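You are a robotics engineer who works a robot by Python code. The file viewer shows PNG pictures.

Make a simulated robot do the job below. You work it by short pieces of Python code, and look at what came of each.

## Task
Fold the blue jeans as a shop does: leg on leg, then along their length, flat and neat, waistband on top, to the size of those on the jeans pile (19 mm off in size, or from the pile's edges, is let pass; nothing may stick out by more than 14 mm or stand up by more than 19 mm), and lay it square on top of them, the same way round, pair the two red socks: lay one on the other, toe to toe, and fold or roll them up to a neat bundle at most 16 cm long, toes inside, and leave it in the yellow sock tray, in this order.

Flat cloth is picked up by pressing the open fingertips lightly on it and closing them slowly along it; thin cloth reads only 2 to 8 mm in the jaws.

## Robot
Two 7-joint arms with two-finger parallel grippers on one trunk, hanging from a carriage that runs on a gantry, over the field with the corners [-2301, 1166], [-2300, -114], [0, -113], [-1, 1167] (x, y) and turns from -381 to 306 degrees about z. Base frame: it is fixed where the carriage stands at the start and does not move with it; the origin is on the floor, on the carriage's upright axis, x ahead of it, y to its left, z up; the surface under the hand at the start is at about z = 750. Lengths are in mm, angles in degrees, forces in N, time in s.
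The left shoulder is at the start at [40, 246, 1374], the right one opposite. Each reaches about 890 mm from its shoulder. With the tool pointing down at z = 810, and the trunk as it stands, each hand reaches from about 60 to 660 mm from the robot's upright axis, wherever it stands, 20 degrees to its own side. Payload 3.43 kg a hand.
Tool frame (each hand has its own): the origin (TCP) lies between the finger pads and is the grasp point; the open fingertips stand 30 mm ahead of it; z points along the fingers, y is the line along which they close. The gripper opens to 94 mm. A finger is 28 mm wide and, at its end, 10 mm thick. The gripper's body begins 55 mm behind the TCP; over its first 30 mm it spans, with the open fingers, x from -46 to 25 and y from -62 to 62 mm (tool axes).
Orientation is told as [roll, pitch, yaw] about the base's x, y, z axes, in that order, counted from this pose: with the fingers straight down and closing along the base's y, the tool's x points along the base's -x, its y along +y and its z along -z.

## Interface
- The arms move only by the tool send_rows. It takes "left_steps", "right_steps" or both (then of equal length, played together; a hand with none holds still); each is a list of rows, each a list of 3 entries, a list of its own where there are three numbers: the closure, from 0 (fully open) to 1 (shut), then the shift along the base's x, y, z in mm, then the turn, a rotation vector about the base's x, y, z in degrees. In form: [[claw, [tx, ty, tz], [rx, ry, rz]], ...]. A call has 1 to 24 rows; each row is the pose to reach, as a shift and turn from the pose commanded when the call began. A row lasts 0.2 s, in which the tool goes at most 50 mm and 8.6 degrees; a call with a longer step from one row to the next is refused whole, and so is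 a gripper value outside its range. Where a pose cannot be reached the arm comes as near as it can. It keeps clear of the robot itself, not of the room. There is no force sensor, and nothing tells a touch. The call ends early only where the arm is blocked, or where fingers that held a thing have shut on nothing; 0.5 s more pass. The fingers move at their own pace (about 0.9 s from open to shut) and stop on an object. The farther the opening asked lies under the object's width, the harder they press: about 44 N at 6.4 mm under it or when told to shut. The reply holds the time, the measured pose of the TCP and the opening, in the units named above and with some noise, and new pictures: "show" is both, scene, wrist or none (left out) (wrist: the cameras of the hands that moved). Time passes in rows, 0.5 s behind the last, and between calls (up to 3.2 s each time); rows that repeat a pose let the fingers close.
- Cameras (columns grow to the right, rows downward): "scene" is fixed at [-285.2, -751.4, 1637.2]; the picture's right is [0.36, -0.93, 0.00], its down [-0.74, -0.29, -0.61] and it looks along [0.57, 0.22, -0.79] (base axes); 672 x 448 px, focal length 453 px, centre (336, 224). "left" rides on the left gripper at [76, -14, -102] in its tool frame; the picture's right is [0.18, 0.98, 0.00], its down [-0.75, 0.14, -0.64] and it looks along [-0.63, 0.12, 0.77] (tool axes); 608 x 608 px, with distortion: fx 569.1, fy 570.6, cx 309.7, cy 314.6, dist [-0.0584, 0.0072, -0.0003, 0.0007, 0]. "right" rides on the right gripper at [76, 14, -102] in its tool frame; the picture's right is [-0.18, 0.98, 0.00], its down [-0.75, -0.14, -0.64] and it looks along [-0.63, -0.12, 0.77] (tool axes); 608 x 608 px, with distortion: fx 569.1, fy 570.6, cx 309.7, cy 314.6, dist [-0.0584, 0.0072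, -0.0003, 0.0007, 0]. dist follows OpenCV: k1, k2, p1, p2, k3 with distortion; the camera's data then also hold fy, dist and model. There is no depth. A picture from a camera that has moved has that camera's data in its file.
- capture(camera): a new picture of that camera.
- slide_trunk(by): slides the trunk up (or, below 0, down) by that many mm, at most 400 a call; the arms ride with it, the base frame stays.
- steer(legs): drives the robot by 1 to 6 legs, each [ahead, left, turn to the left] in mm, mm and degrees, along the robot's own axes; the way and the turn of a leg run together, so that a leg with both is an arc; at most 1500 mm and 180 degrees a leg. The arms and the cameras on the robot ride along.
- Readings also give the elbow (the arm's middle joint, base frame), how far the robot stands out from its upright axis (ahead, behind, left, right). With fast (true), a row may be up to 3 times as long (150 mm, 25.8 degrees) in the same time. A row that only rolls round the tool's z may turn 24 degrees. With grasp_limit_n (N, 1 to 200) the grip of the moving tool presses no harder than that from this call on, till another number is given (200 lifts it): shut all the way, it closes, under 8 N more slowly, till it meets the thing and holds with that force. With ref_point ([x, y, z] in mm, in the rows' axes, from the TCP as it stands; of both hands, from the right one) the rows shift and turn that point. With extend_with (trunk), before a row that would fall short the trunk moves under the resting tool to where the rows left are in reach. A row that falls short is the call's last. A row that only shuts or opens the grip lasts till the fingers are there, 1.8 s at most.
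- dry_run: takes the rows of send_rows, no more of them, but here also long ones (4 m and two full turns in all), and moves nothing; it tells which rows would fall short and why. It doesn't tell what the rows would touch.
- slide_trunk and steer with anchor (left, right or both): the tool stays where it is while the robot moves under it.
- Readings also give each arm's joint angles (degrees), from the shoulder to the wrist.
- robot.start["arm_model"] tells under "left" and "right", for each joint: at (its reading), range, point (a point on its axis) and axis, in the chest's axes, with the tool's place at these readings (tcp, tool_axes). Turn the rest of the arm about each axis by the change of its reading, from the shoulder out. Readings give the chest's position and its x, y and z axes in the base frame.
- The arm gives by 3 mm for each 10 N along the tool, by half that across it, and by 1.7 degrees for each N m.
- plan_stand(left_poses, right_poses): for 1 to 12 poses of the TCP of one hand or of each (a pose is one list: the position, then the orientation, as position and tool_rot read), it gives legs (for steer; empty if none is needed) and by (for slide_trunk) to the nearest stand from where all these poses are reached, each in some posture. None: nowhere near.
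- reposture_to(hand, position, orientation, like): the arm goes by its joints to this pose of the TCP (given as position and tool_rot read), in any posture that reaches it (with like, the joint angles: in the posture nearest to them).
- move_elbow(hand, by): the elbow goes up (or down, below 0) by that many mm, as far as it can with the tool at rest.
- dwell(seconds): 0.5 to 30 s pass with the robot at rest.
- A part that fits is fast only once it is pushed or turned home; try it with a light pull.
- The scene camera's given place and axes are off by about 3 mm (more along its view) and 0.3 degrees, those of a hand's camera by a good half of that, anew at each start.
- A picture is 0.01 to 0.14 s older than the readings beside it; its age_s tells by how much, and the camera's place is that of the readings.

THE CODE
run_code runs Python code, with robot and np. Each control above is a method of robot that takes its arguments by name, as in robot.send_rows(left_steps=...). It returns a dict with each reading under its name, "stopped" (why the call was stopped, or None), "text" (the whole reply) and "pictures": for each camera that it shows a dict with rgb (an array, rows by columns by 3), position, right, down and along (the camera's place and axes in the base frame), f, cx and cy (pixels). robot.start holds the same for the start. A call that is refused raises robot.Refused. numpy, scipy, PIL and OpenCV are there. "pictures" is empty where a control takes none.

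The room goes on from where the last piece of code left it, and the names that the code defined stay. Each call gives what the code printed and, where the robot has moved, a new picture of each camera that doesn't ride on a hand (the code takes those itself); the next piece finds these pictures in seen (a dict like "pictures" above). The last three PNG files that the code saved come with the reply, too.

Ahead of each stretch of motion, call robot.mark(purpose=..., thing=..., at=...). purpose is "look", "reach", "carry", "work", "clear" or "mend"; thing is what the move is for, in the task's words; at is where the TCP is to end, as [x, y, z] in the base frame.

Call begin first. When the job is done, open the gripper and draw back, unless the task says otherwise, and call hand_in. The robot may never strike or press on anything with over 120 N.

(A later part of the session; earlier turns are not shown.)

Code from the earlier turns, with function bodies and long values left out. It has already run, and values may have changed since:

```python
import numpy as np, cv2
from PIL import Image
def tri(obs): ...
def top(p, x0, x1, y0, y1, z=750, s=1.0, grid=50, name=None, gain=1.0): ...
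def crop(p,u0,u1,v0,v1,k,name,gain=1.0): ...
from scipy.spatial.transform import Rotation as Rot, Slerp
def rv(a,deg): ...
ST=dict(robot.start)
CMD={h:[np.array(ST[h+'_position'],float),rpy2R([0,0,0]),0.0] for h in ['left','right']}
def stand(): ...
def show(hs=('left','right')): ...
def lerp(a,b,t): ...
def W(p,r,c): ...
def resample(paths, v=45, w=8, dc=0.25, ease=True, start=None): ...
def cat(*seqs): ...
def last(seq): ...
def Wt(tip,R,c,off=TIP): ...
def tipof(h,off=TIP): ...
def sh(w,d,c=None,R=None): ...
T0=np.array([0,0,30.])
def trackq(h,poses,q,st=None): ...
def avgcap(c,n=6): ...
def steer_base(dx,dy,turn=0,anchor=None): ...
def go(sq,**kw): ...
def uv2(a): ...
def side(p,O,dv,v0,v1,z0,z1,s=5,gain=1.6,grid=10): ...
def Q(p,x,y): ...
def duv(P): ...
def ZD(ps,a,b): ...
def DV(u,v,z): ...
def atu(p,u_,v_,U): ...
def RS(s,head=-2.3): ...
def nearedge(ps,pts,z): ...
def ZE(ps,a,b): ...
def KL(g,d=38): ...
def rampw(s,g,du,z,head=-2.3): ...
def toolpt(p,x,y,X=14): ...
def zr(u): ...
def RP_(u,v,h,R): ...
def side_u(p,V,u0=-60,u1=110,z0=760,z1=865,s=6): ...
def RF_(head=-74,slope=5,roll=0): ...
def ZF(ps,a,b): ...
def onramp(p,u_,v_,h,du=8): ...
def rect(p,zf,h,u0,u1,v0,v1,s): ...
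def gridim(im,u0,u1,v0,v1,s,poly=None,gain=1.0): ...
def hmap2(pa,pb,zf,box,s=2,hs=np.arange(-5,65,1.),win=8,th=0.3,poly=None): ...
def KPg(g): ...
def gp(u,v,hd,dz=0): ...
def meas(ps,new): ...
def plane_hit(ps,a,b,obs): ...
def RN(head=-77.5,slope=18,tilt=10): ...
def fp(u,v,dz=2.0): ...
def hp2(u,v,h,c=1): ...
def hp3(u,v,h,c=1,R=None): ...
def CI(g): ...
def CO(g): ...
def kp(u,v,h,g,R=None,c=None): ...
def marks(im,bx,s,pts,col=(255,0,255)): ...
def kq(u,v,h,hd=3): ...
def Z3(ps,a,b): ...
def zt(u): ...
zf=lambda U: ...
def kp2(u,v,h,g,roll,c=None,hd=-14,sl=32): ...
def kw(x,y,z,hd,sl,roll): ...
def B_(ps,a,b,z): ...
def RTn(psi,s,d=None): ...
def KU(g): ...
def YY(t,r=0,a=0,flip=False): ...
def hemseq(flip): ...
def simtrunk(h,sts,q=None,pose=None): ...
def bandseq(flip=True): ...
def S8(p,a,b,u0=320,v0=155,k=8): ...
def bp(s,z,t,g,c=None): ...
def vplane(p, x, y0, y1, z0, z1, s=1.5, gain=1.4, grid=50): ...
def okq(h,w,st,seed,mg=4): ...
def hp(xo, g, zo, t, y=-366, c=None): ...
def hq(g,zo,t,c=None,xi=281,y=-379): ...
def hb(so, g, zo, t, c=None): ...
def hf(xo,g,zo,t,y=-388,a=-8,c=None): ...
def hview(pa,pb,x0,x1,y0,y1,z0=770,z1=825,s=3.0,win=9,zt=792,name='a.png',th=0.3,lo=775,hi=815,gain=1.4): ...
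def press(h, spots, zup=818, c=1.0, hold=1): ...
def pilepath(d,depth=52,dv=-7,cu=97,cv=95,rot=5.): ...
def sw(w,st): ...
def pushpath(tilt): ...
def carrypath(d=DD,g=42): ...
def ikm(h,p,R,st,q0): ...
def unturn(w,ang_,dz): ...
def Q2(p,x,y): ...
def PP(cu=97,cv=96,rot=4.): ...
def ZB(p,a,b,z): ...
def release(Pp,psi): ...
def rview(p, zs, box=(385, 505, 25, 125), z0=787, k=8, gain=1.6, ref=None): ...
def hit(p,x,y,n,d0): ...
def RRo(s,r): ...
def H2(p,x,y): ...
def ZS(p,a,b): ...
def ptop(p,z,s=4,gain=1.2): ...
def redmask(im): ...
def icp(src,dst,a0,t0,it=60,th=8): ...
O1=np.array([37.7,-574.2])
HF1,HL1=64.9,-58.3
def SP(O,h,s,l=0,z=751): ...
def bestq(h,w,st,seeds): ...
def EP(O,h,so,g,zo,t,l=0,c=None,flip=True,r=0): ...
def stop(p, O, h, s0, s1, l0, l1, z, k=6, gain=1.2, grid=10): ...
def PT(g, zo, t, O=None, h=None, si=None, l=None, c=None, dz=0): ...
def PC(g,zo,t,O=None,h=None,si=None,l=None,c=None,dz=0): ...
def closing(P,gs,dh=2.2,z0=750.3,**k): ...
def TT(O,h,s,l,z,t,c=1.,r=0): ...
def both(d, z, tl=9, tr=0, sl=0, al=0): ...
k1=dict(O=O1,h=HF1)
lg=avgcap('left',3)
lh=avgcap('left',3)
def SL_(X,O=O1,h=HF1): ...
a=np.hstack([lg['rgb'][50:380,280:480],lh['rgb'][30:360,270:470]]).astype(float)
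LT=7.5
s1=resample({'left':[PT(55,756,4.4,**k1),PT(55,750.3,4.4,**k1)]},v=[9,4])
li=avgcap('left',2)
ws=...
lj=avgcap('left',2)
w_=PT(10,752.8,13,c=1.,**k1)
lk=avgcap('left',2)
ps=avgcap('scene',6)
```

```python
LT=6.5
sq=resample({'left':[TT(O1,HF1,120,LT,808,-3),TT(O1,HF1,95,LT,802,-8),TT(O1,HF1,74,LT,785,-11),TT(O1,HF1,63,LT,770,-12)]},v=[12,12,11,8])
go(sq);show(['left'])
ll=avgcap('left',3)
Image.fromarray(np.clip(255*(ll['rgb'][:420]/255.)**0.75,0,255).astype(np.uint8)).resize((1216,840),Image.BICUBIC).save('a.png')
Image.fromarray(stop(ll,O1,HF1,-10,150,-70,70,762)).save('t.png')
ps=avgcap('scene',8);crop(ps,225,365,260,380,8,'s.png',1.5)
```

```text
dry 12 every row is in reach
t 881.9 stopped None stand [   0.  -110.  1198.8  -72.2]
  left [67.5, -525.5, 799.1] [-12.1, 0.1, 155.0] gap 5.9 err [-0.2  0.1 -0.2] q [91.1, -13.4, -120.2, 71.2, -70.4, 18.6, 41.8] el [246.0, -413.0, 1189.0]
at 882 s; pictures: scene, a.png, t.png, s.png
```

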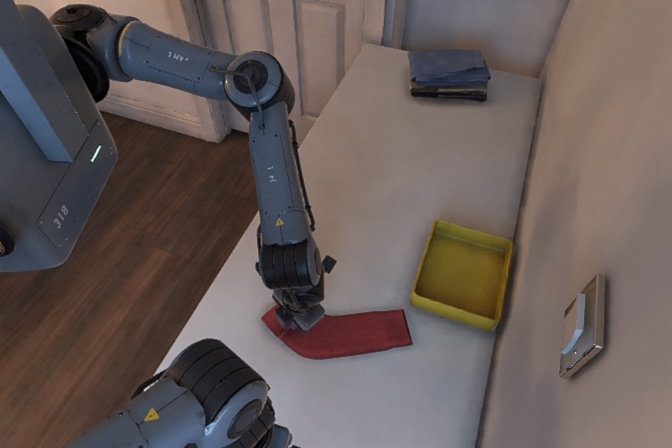

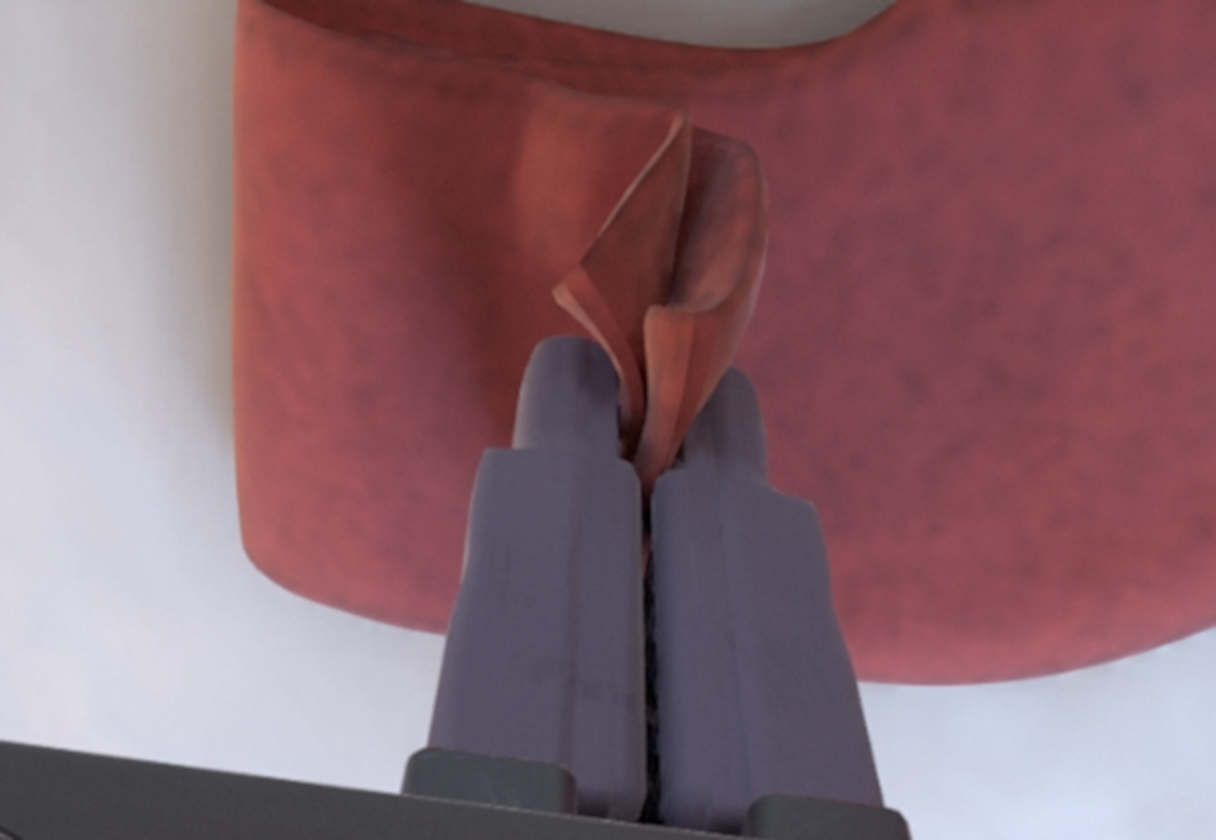

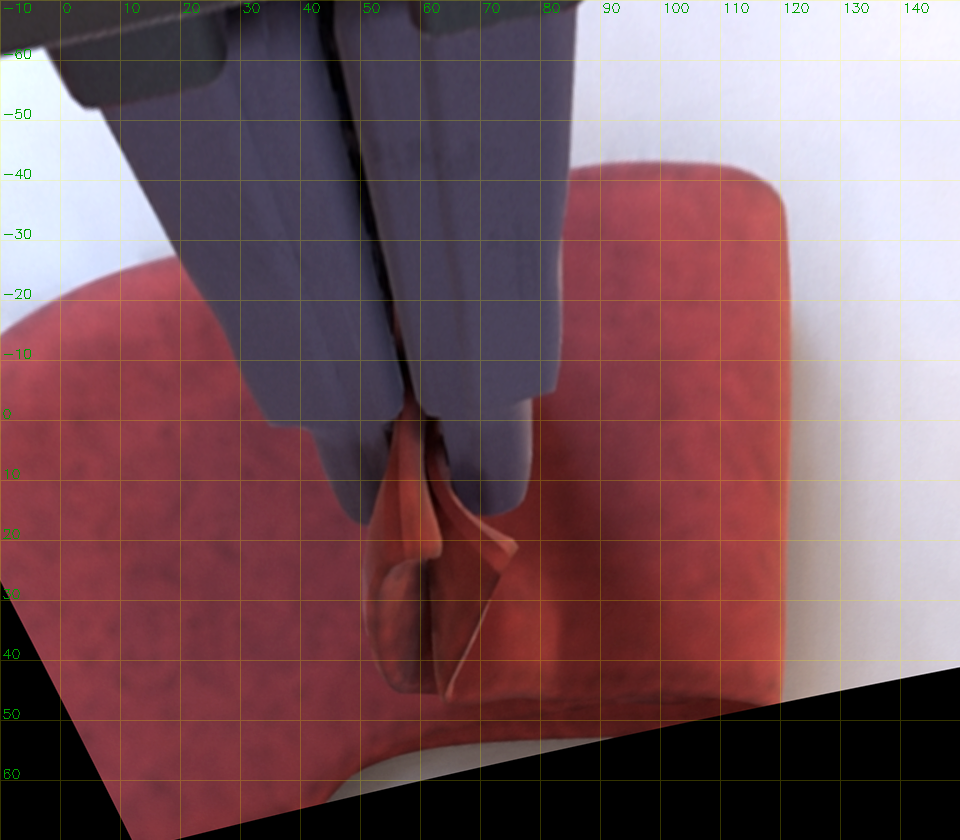

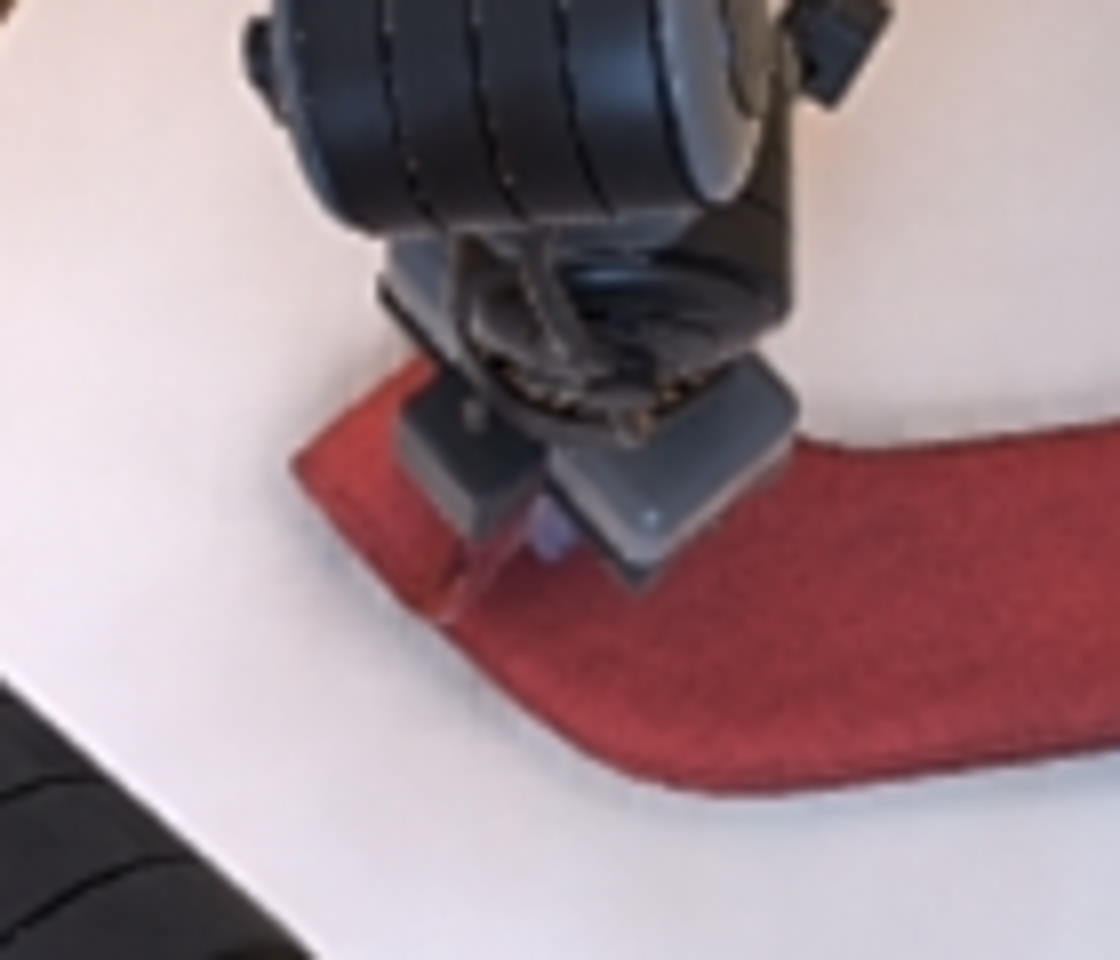

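```python
E1=lambda so,g,zo,t,c=None:EP(O1,HF1,so,g,zo,t,LT,c)
s1=resample({'left':[E1(65,5.9,766,-7,1.)]},v=5,w=4)
s2={'left':[E1(65,14,766,-3),E1(65,24,766,1),E1(64,34,766,4),E1(62,40,766,5)]}
s3=resample({'left':[E1(34,40,766.5,5),E1(30,44,800,3)]},v=[8,14],start=last(s2))
go(s1);go(cat(s2,s3),grasp_limit_n=200);show(['left'])
lm=avgcap('left',3)
Image.fromarray(np.clip(255*(lm['rgb'][:420]/255.)**0.75,0,255).astype(np.uint8)).resize((1216,840),Image.BICUBIC).save('a.png')
ps=avgcap('scene',8);crop(ps,225,365,260,380,8,'s.png',1.5)
```

```text
dry 2 every row is in reach
dry 11 every row is in reach
t 885.7 stopped None stand [-1.000e-01 -1.101e+02  1.199e+03 -7.220e+01]
  left [47.8, -568.2, 831.2] [2.9, 0.0, 155.0] gap 42.5 err [0.1 0.1 0.1] q [94.8, -8.6, -116.1, 78.5, -62.5, 7.8, 45.6] el [273.0, -412.0, 1213.0]
at 886 s; pictures: scene, a.png, s.png
```

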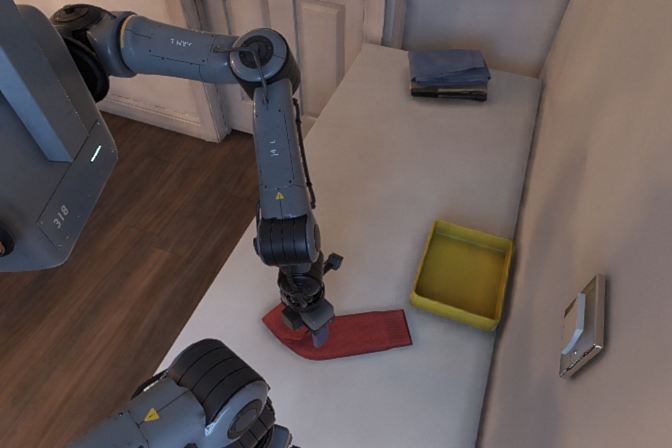

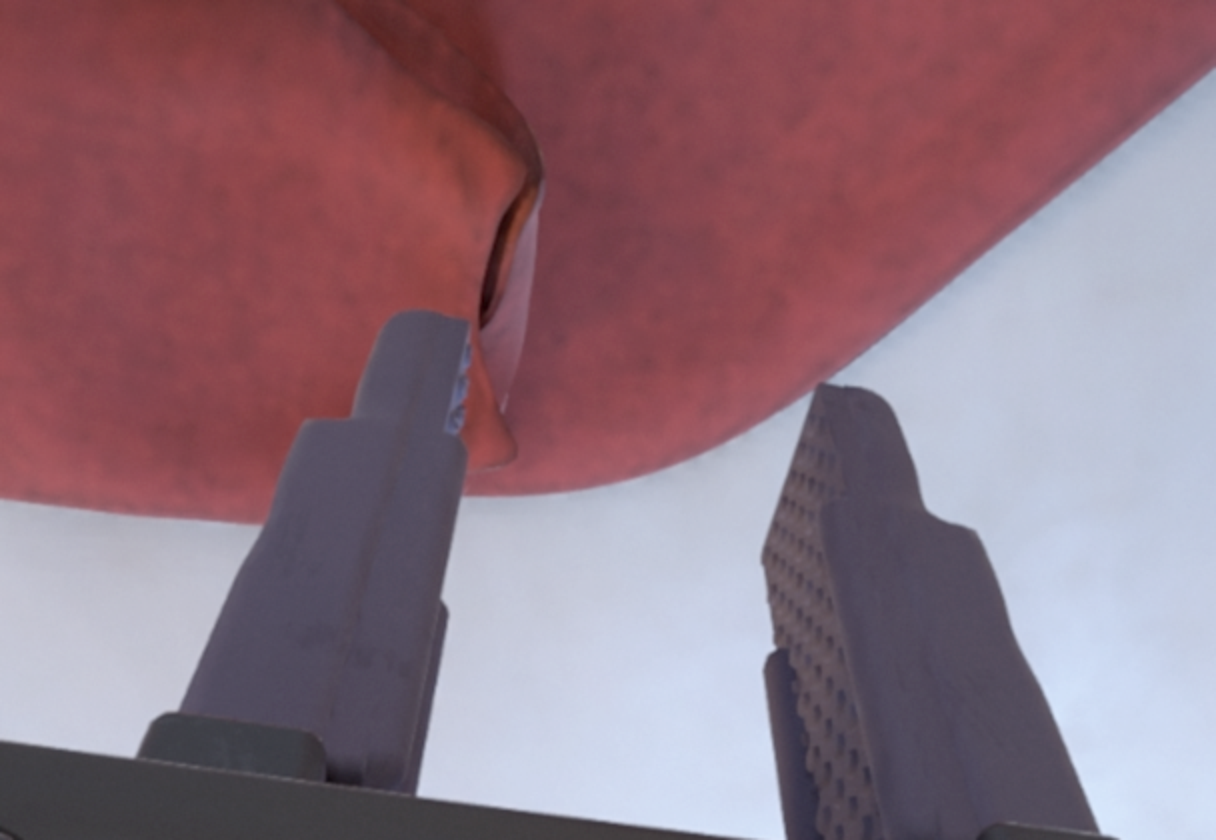

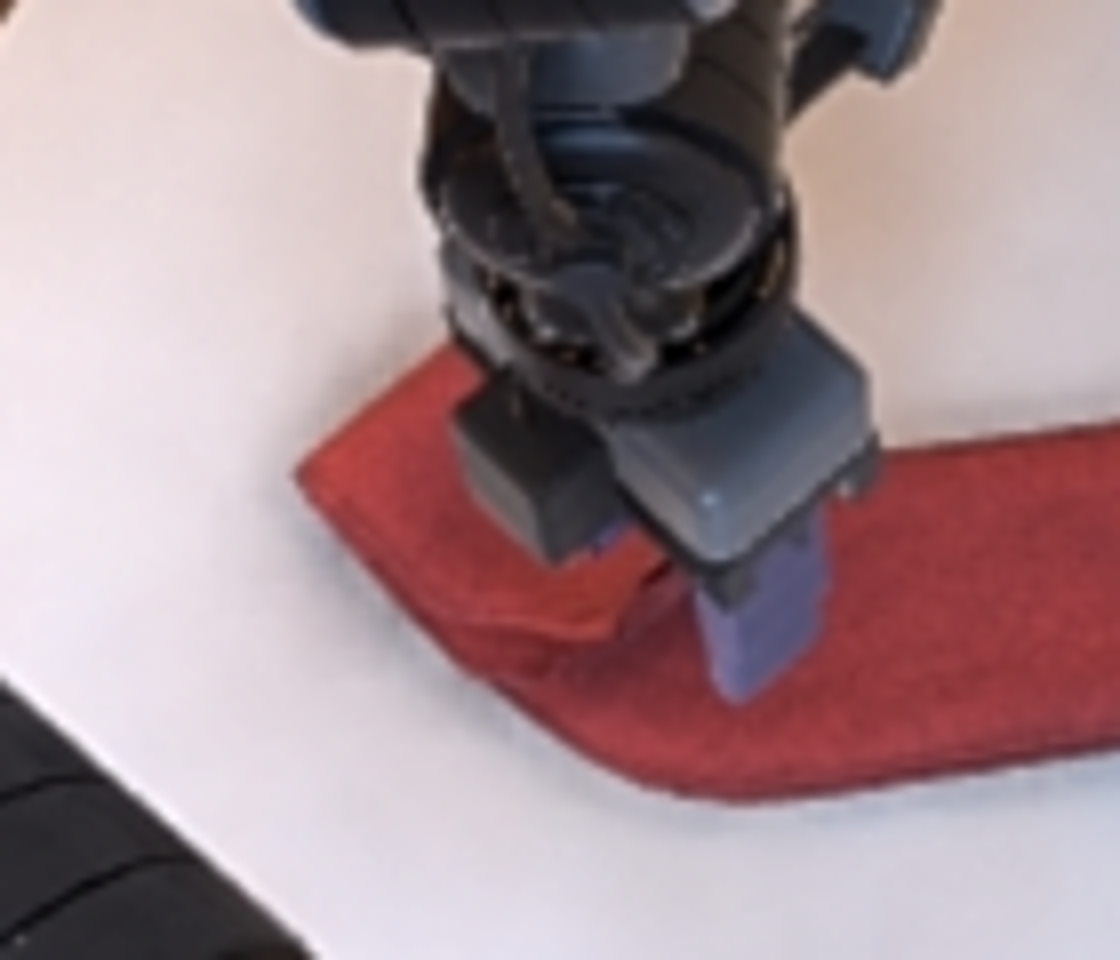

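```python
OT=O1+np.array([9.,1.])   # true corner point of the pair, from the hand cameras
HB=(HF1+HL1)/2;bv=np.r_[uv2(HB)[:2],0];nv=np.r_[uv2(HB+90)[:2],0]
def legpose(phi,sp=172,z0=760,k=1.0,roll=0.8,t=0):
    P=SP(OT,HL1,sp,0,0);O3=np.r_[OT,0];d=-(P-O3)@nv;a=(P-O3)@bv;ph=np.radians(phi)
    rad=d*(k+(1-k)/(abs(np.cos(ph))+abs(np.sin(ph))))
    X=O3+bv*a-nv*rad*np.cos(ph)+[0,0,z0+rad*np.sin(ph)]
    R0=YY(0,0,HL1,False);w0=np.r_[uv2(HL1+90)[:2],0]
    Rf=rv(bv,-phi)@rv(w0,phi)@R0
    Rv=YY(0,0,HL1-56.8*(1-np.cos(ph))/2,False)
    R=Rv@Rot.from_rotvec(Rot.from_matrix(Rv.T@Rf).as_rotvec()*roll).as_matrix()
    return Wt(X,R,1,T0)
for ph in (0,45,90,135,180):
    w=legpose(ph);print(ph,(w[0]+w[1]@T0).round(),(w[1]@[0,0,1.]).round(2),(w[1]@[1.,0,0]).round(2))
pin=EP(O1,HL1,182,15,751.4,13.5,-7,flip=False);hov=EP(O1,HL1,214,52,785,4,-7,flip=False)
trayp=W((310,-820,785),YY(0,0,150,True),0)
for st in [(0,-110,z,th) for th in (-106,-112,-118) for z in (1170,1200,1240)]:
    r=simtrunk('left',[stand(),st])
    sq=resample({'left':[hov,pin]+[legpose(p,k=.3,roll=.6) for p in (20,45,70,90,110,135,160,172)]})
    w_,m_,e_,qs=trackq('left',sq['left'],r[2],st);q,e,m=ikm('left',*trayp[:2],st,qs[15])
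    print(st[2:],r[:2],round(w_,1),round(m_),qs[-1].round(),'tray',round(e,1),round(m),simtrunk('right',[stand(),st])[:2])
```

```text
0 [ 137. -720.  760.] [ 0.  0. -1.] [0.85 0.53 0.  ]
45 [ 135. -675.  867.] [-0.27 -0.06 -0.96] [ 0.88  0.39 -0.27]
90 [ 128. -568.  911.] [-0.39 -0.02 -0.92] [ 0.92  0.05 -0.39]
135 [ 122. -462.  867.] [-0.27  0.03 -0.96] [ 0.92 -0.29 -0.27]
180 [ 120. -417.  760.] [-0.  0. -1.] [ 0.91 -0.42 -0.  ]
(1170, -106) (np.float64(0.0), 19) 0.0 4 [  94.   49. -119.  140.  -68.  -18.   78.] tray 0.0 20 (np.float64(0.0), 8)
(1200, -106) (np.float64(0.0), 20) 0.0 7 [  90.   48. -121.  136.  -65.  -22.   74.] tray 0.0 22 (np.float64(0.0), 9)
(1240, -106) (np.float64(0.0), 20) 0.0 11 [  85.   47. -124.  131.  -60.  -26.   69.] tray 0.0 21 (np.float64(0.0), 9)
(1170, -112) (np.float64(0.0), 18) 11.2 2 [ 72.  60. -95. 142. -82. -21.  78.] tray 0.0 21 (np.float64(0.0), 9)
(1200, -112) (np.float64(0.0), 21) 0.0 3 [  90.   55. -124.  140.  -64.  -25.   76.] tray 0.0 24 (np.float64(0.0), 9)
(1240, -112) (np.float64(0.0), 21) 0.0 7 [  84.   54. -126.  135.  -59.  -29.   70.] tray 0.0 25 (np.float64(0.0), 10)
(1170, -118) (np.float64(0.0), 17) 32.3 2 [ 63.  67. -88. 142. -82. -20.  76.] tray 0.0 21 (np.float64(0.0), 9)
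(1200, -118) (np.float64(0.0), 21) 12.8 2 [ 51.  67. -81. 142. -82. -30.  74.] tray 0.0 24 (np.float64(0.0), 9)
(1240, -118) (np.float64(0.0), 20) 0.0 4 [  84.   61. -128.  138.  -57.  -33.   70.] tray 0.0 27 (np.float64(0.0), 10)
at 886 s; pictures: none, as the robot has not moved
```

```python
robot.mark(purpose='reach',thing='red socks: both cuffs',at=[141,-731,783])
steer_base(0,0,-108-stand()[3],anchor='both');show()
mid=lerp(CMD['left'],hov,0.5);mid[0][2]+=12
sq=resample({'left':[mid,hov]},v=30,w=8)
go(sq);show(['left'])
ln=avgcap('left',4);pc0=avgcap('scene',10)
Image.fromarray(np.clip(255*(ln['rgb'][:420]/255.)**0.75,0,255).astype(np.uint8)).resize((1216,840),Image.BICUBIC).save('a.png')
Image.fromarray(stop(ln,O1,HL1,90,250,-70,70,755)).save('t.png')
top(pc0,-40,220,-800,-400,z=758,s=3.2,gain=1.4,name='s.png');
```

```text
steer None None
t 891.4 stopped None stand [-1.0000e-01 -1.1000e+02  1.1986e+03 -1.0800e+02]
  left [47.2, -568.7, 831.4] [2.9, 0.0, 154.6] gap 42.5 err [0. 0. 0.] q [98.3, 37.4, -120.4, 114.1, -63.0, -6.6, 66.7] el [308.0, -552.0, 1224.0]
  right [-200.6, -599.9, 929.7] [0.1, 0.2, 4.8] gap 91.8 err [0. 0. 0.] q [105.4, 8.5, -114.7, 81.9, -70.1, 18.1, 50.3] el [-370.0, -379.0, 1276.0]
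dry 9 every row is in reach
t 893.7 stopped None stand [-3.0000e-01 -1.1010e+02  1.1997e+03 -1.0810e+02]
  left [143.9, -732.1, 817.2] [-4.2, 0.0, -148.4] gap 50.5 err [0.3 0.2 0.5] q [92.2, 40.9, -116.9, 75.9, -65.9, 11.7, 85.9] el [327.0, -548.0, 1196.0]
at 894 s; pictures: scene, a.png, t.png, s.png
```

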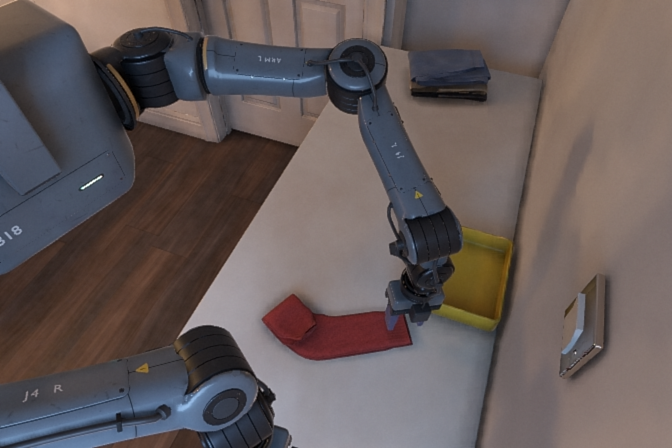

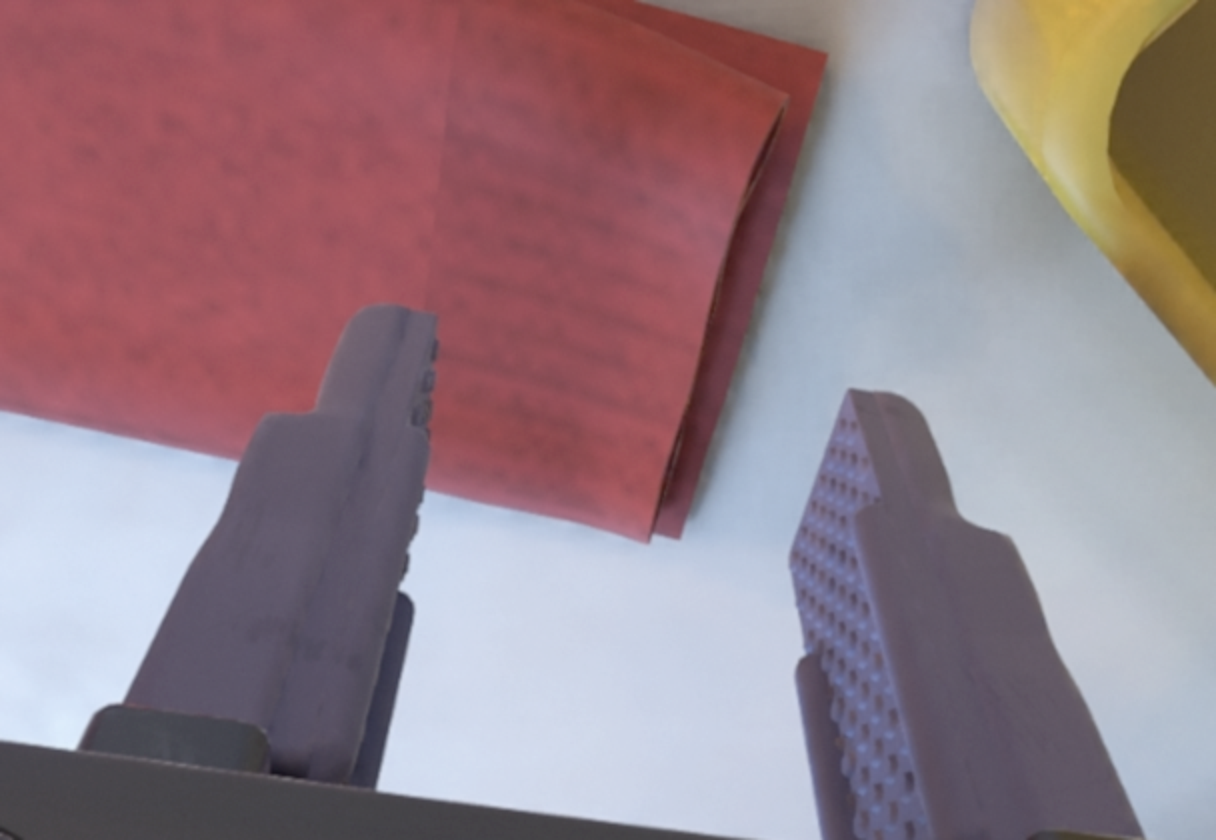

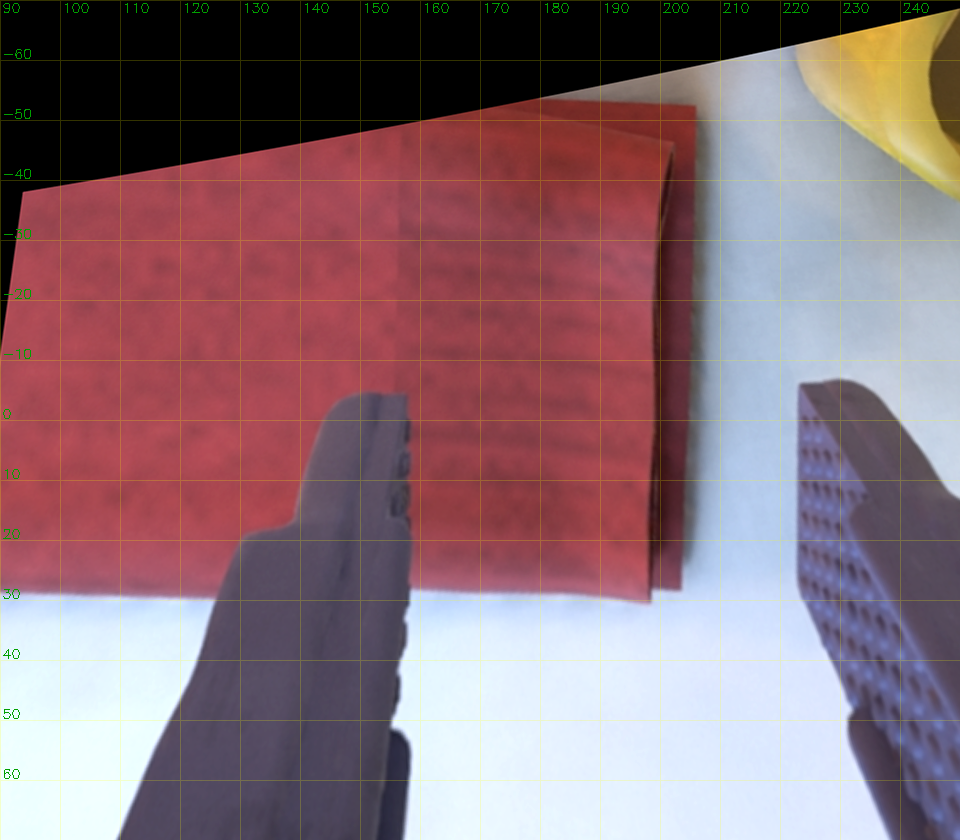

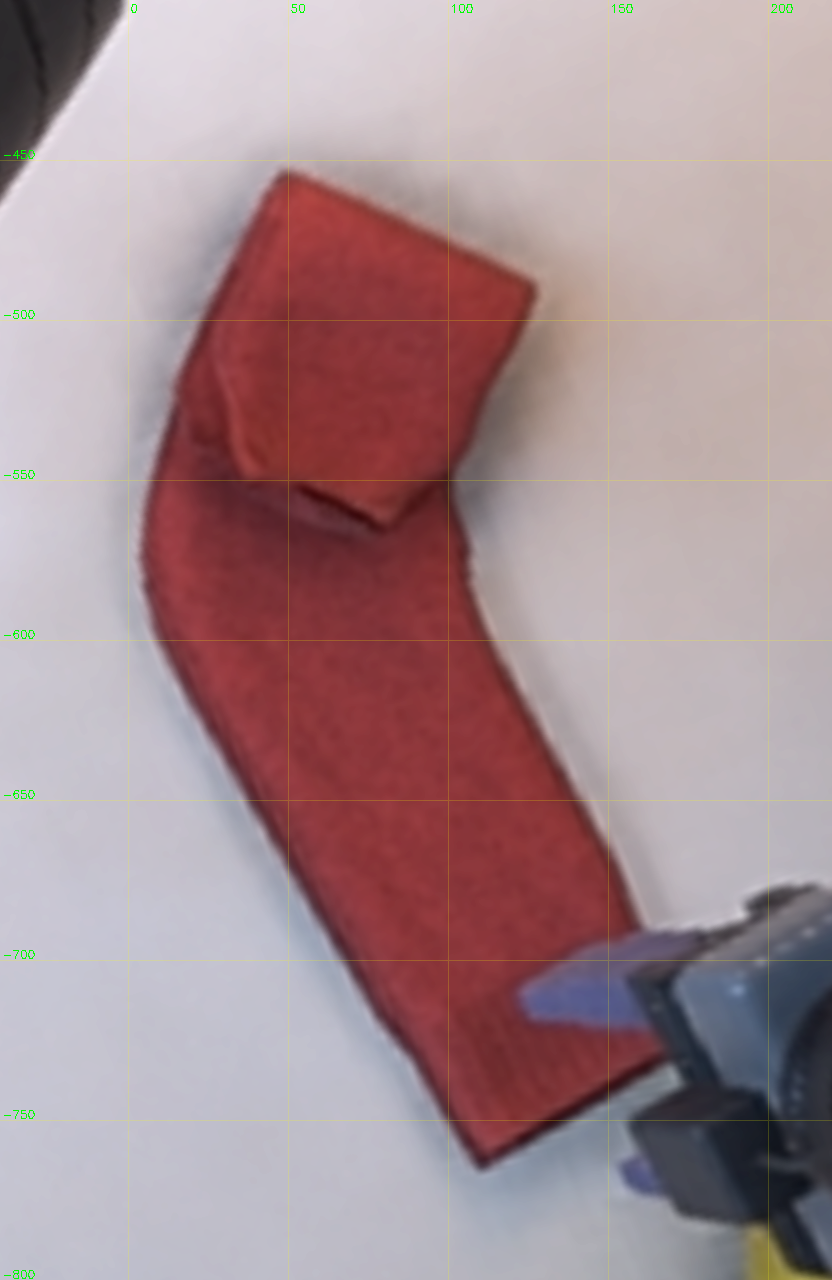

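```python
LC=-11.5;SIC=162;HC=HL1-1
def PCf(g,zo,t,c=None):
    w=EP(O1,HL1,SIC+g*np.cos(np.radians(t)),g,zo,t,LC,c,flip=False);return w
s1=resample({'left':[PCf(50,760,4.6),PCf(50,750.1,4.6)]},v=[12,4])
go(s1);show(['left']);print(tipof('left',T0));lo=avgcap('left',2)
ws=[PCf(g,z,t) for g,z,t in ((44,750.1,5.2),(38,750.1,6),(32,750.2,7.2),(26,750.4,8.8),(20,750.8,11),(15,751.3,13))]
go({'left':ws+[ws[-1]]});show(['left']);print(tipof('left',T0));lp=avgcap('left',2)
Image.fromarray(np.hstack([np.clip(255*(p['rgb'][:420,80:560]/255.)**0.75,0,255).astype(np.uint8) for p in (lo,lp)])).resize((1920,840),Image.BICUBIC).save('a.png')
ps=avgcap('scene',6);crop(ps,250,450,270,380,7,'s.png',1.5)
```

```text
dry 6 every row is in reach
t 895.2 stopped None stand [-1.0000e-01 -1.1010e+02  1.1997e+03 -1.0810e+02]
  left [147.0, -729.4, 782.7] [-4.6, 0.1, -148.5] gap 50.5 err [ 0.  -0.2  0.7] q [88.1, 39.8, -117.1, 73.0, -63.0, 11.1, 84.6] el [322.0, -549.0, 1176.0]
[ 145.78738562 -727.32130546  752.79667919]
dry 7 every row is in reach
t 896.8 stopped None stand [   0.  -110.2 1198.2 -108.1]
  left [140.2, -718.3, 783.1] [-12.7, -0.1, -148.4] gap 13.9 err [ 0.2 -0.4  0.9] q [88.0, 38.8, -118.1, 69.5, -63.3, 21.0, 82.4] el [316.0, -550.0, 1174.0]
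[ 136.7006054  -712.70929659  753.83400826]
at 898 s; pictures: scene, a.png, s.png
```

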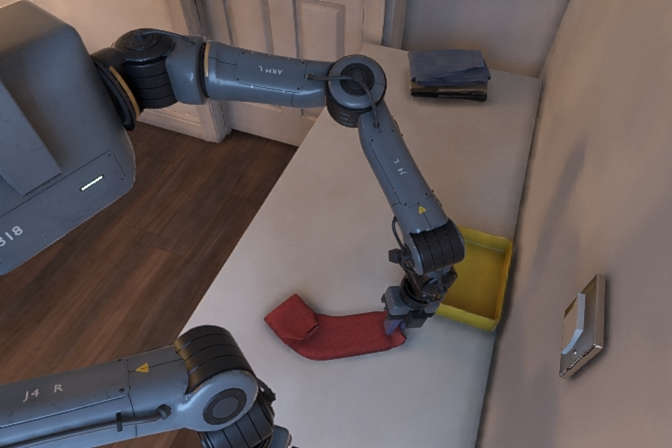

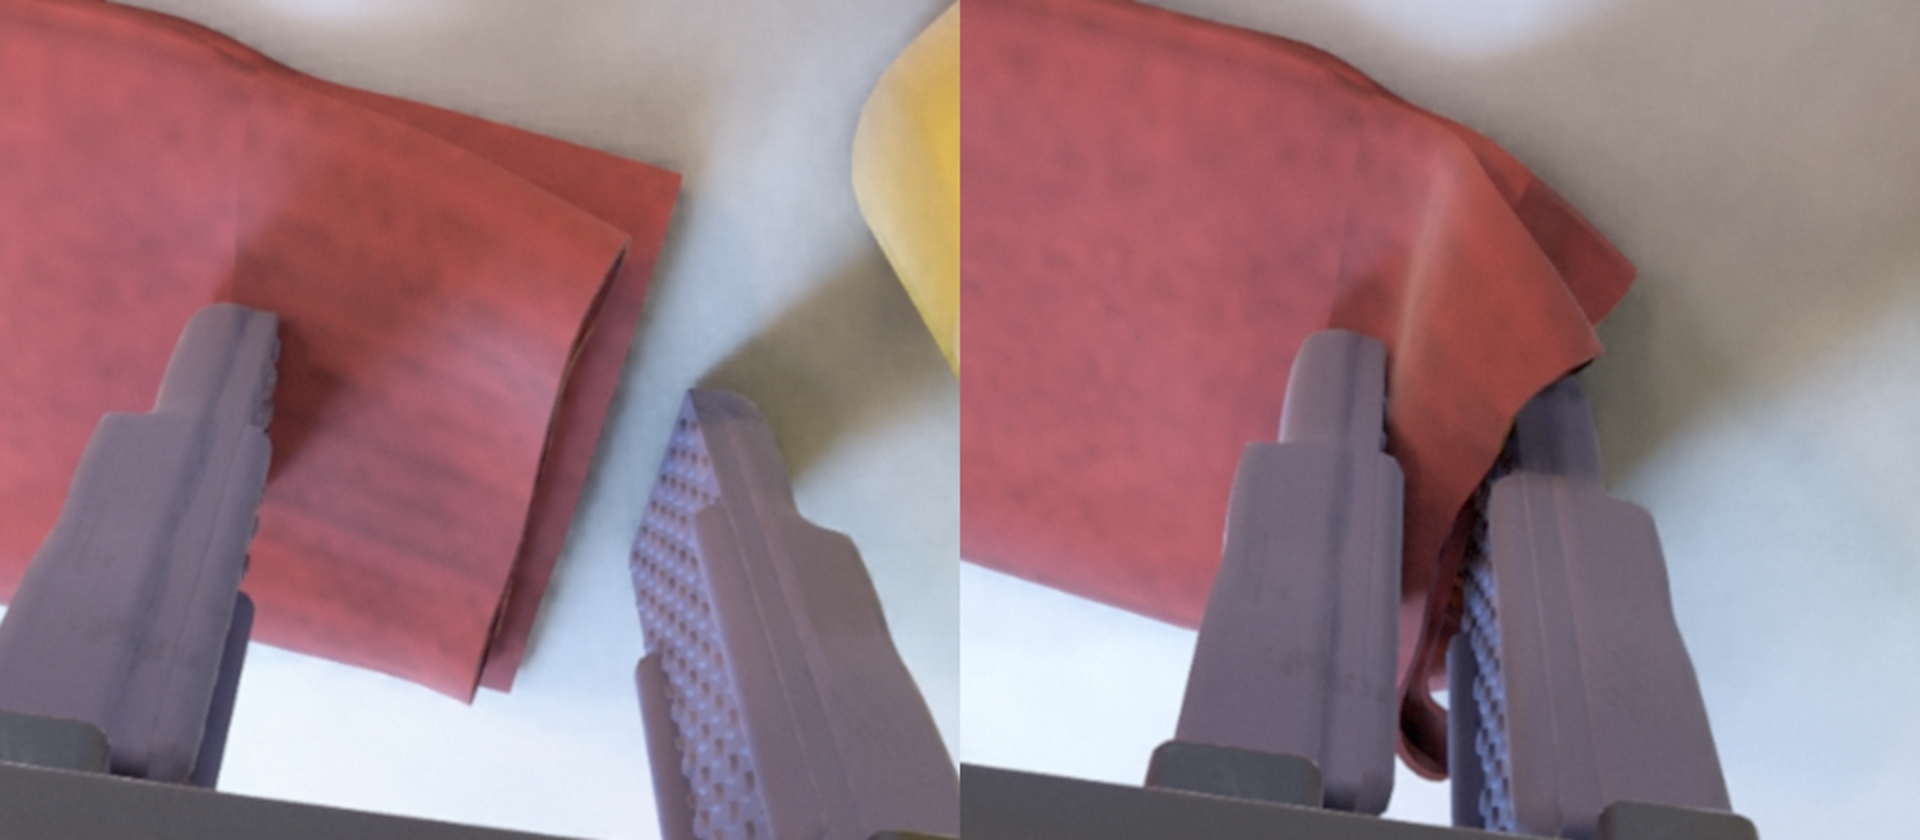

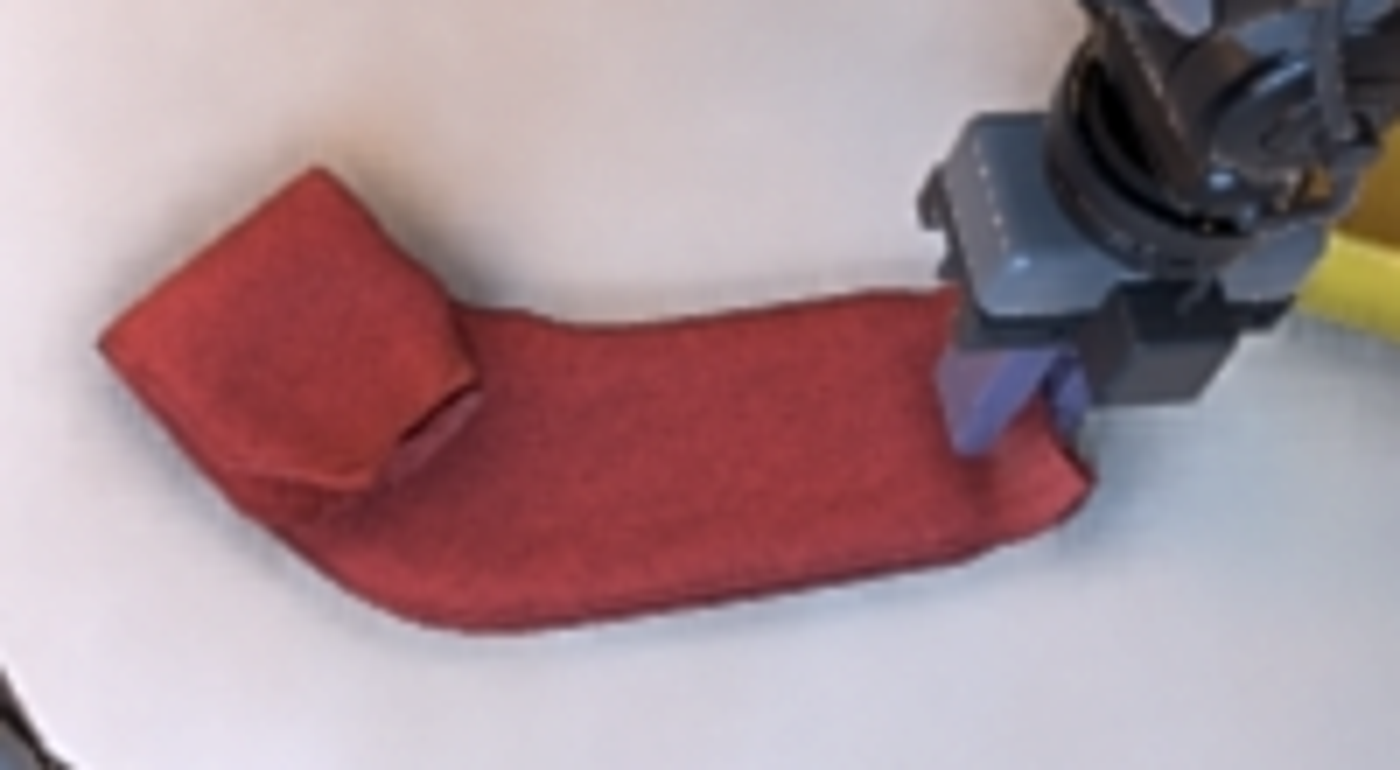

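```python
w_=PCf(9,752.8,12.5,c=1.)
go({'left':[w_,sh(w_,[0,0,1])]},grasp_limit_n=16);show(['left'])
robot.mark(purpose='work',thing='red socks: legs folded over the toes',at=[115,-425,800])
P0=tipof('left',T0)
go(resample({'left':[Wt(P0+nv*8+[0,0,20],YY(-9,0,HL1,False),1,T0),Wt(P0+nv*20+[0,0,45],YY(-3,-4,HL1-3,False),1,T0)]},v=11));show(['left'])
lq=avgcap('left',2)
Image.fromarray(np.clip(255*(lq['rgb'][:420]/255.)**0.75,0,255).astype(np.uint8)).resize((1216,840),Image.BICUBIC).save('a.png')
pc1=avgcap('scene',10)
pc1L=dict(pc1);pc1L['position']=pc1['position']+[10,3,0]
Image.fromarray(np.hstack([stop(pc1L,OT,HF1,-60,140,-80,80,756,k=4.5,gain=1.4),stop(pc1L,OT,HL1,-60,140,-80,80,756,k=4.5,gain=1.4)])).save('t.png')
crop(pc1,250,450,270,380,7,'s.png',1.5);print(P0,SL_(P0,OT,HL1))
```

```text
dry 2 every row is in reach
t 899.4 stopped None stand [-1.0000e-01 -1.1010e+02  1.1983e+03 -1.0810e+02]
  left [138.2, -715.5, 784.5] [-12.7, -0.2, -148.4] gap 6.2 err [-0.1 -0.2  0.4] q [88.1, 39.1, -117.8, 70.4, -63.4, 20.5, 83.0] el [318.0, -550.0, 1174.0]
dry 6 every row is in reach
t 901.1 stopped None stand [-1.0000e-01 -1.1010e+02  1.1982e+03 -1.0810e+02]
  left [132.1, -692.8, 830.3] [-3.2, 3.8, -151.3] gap 6.2 err [-0.3 -0.5  0.2] q [94.7, 41.2, -116.9, 85.4, -70.3, 8.6, 90.8] el [329.0, -547.0, 1207.0]
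[ 134.6571003  -709.9360611   755.23414198] [162.6  -3.  755.2]
at 901 s; pictures: scene, a.png, t.png, s.png
```

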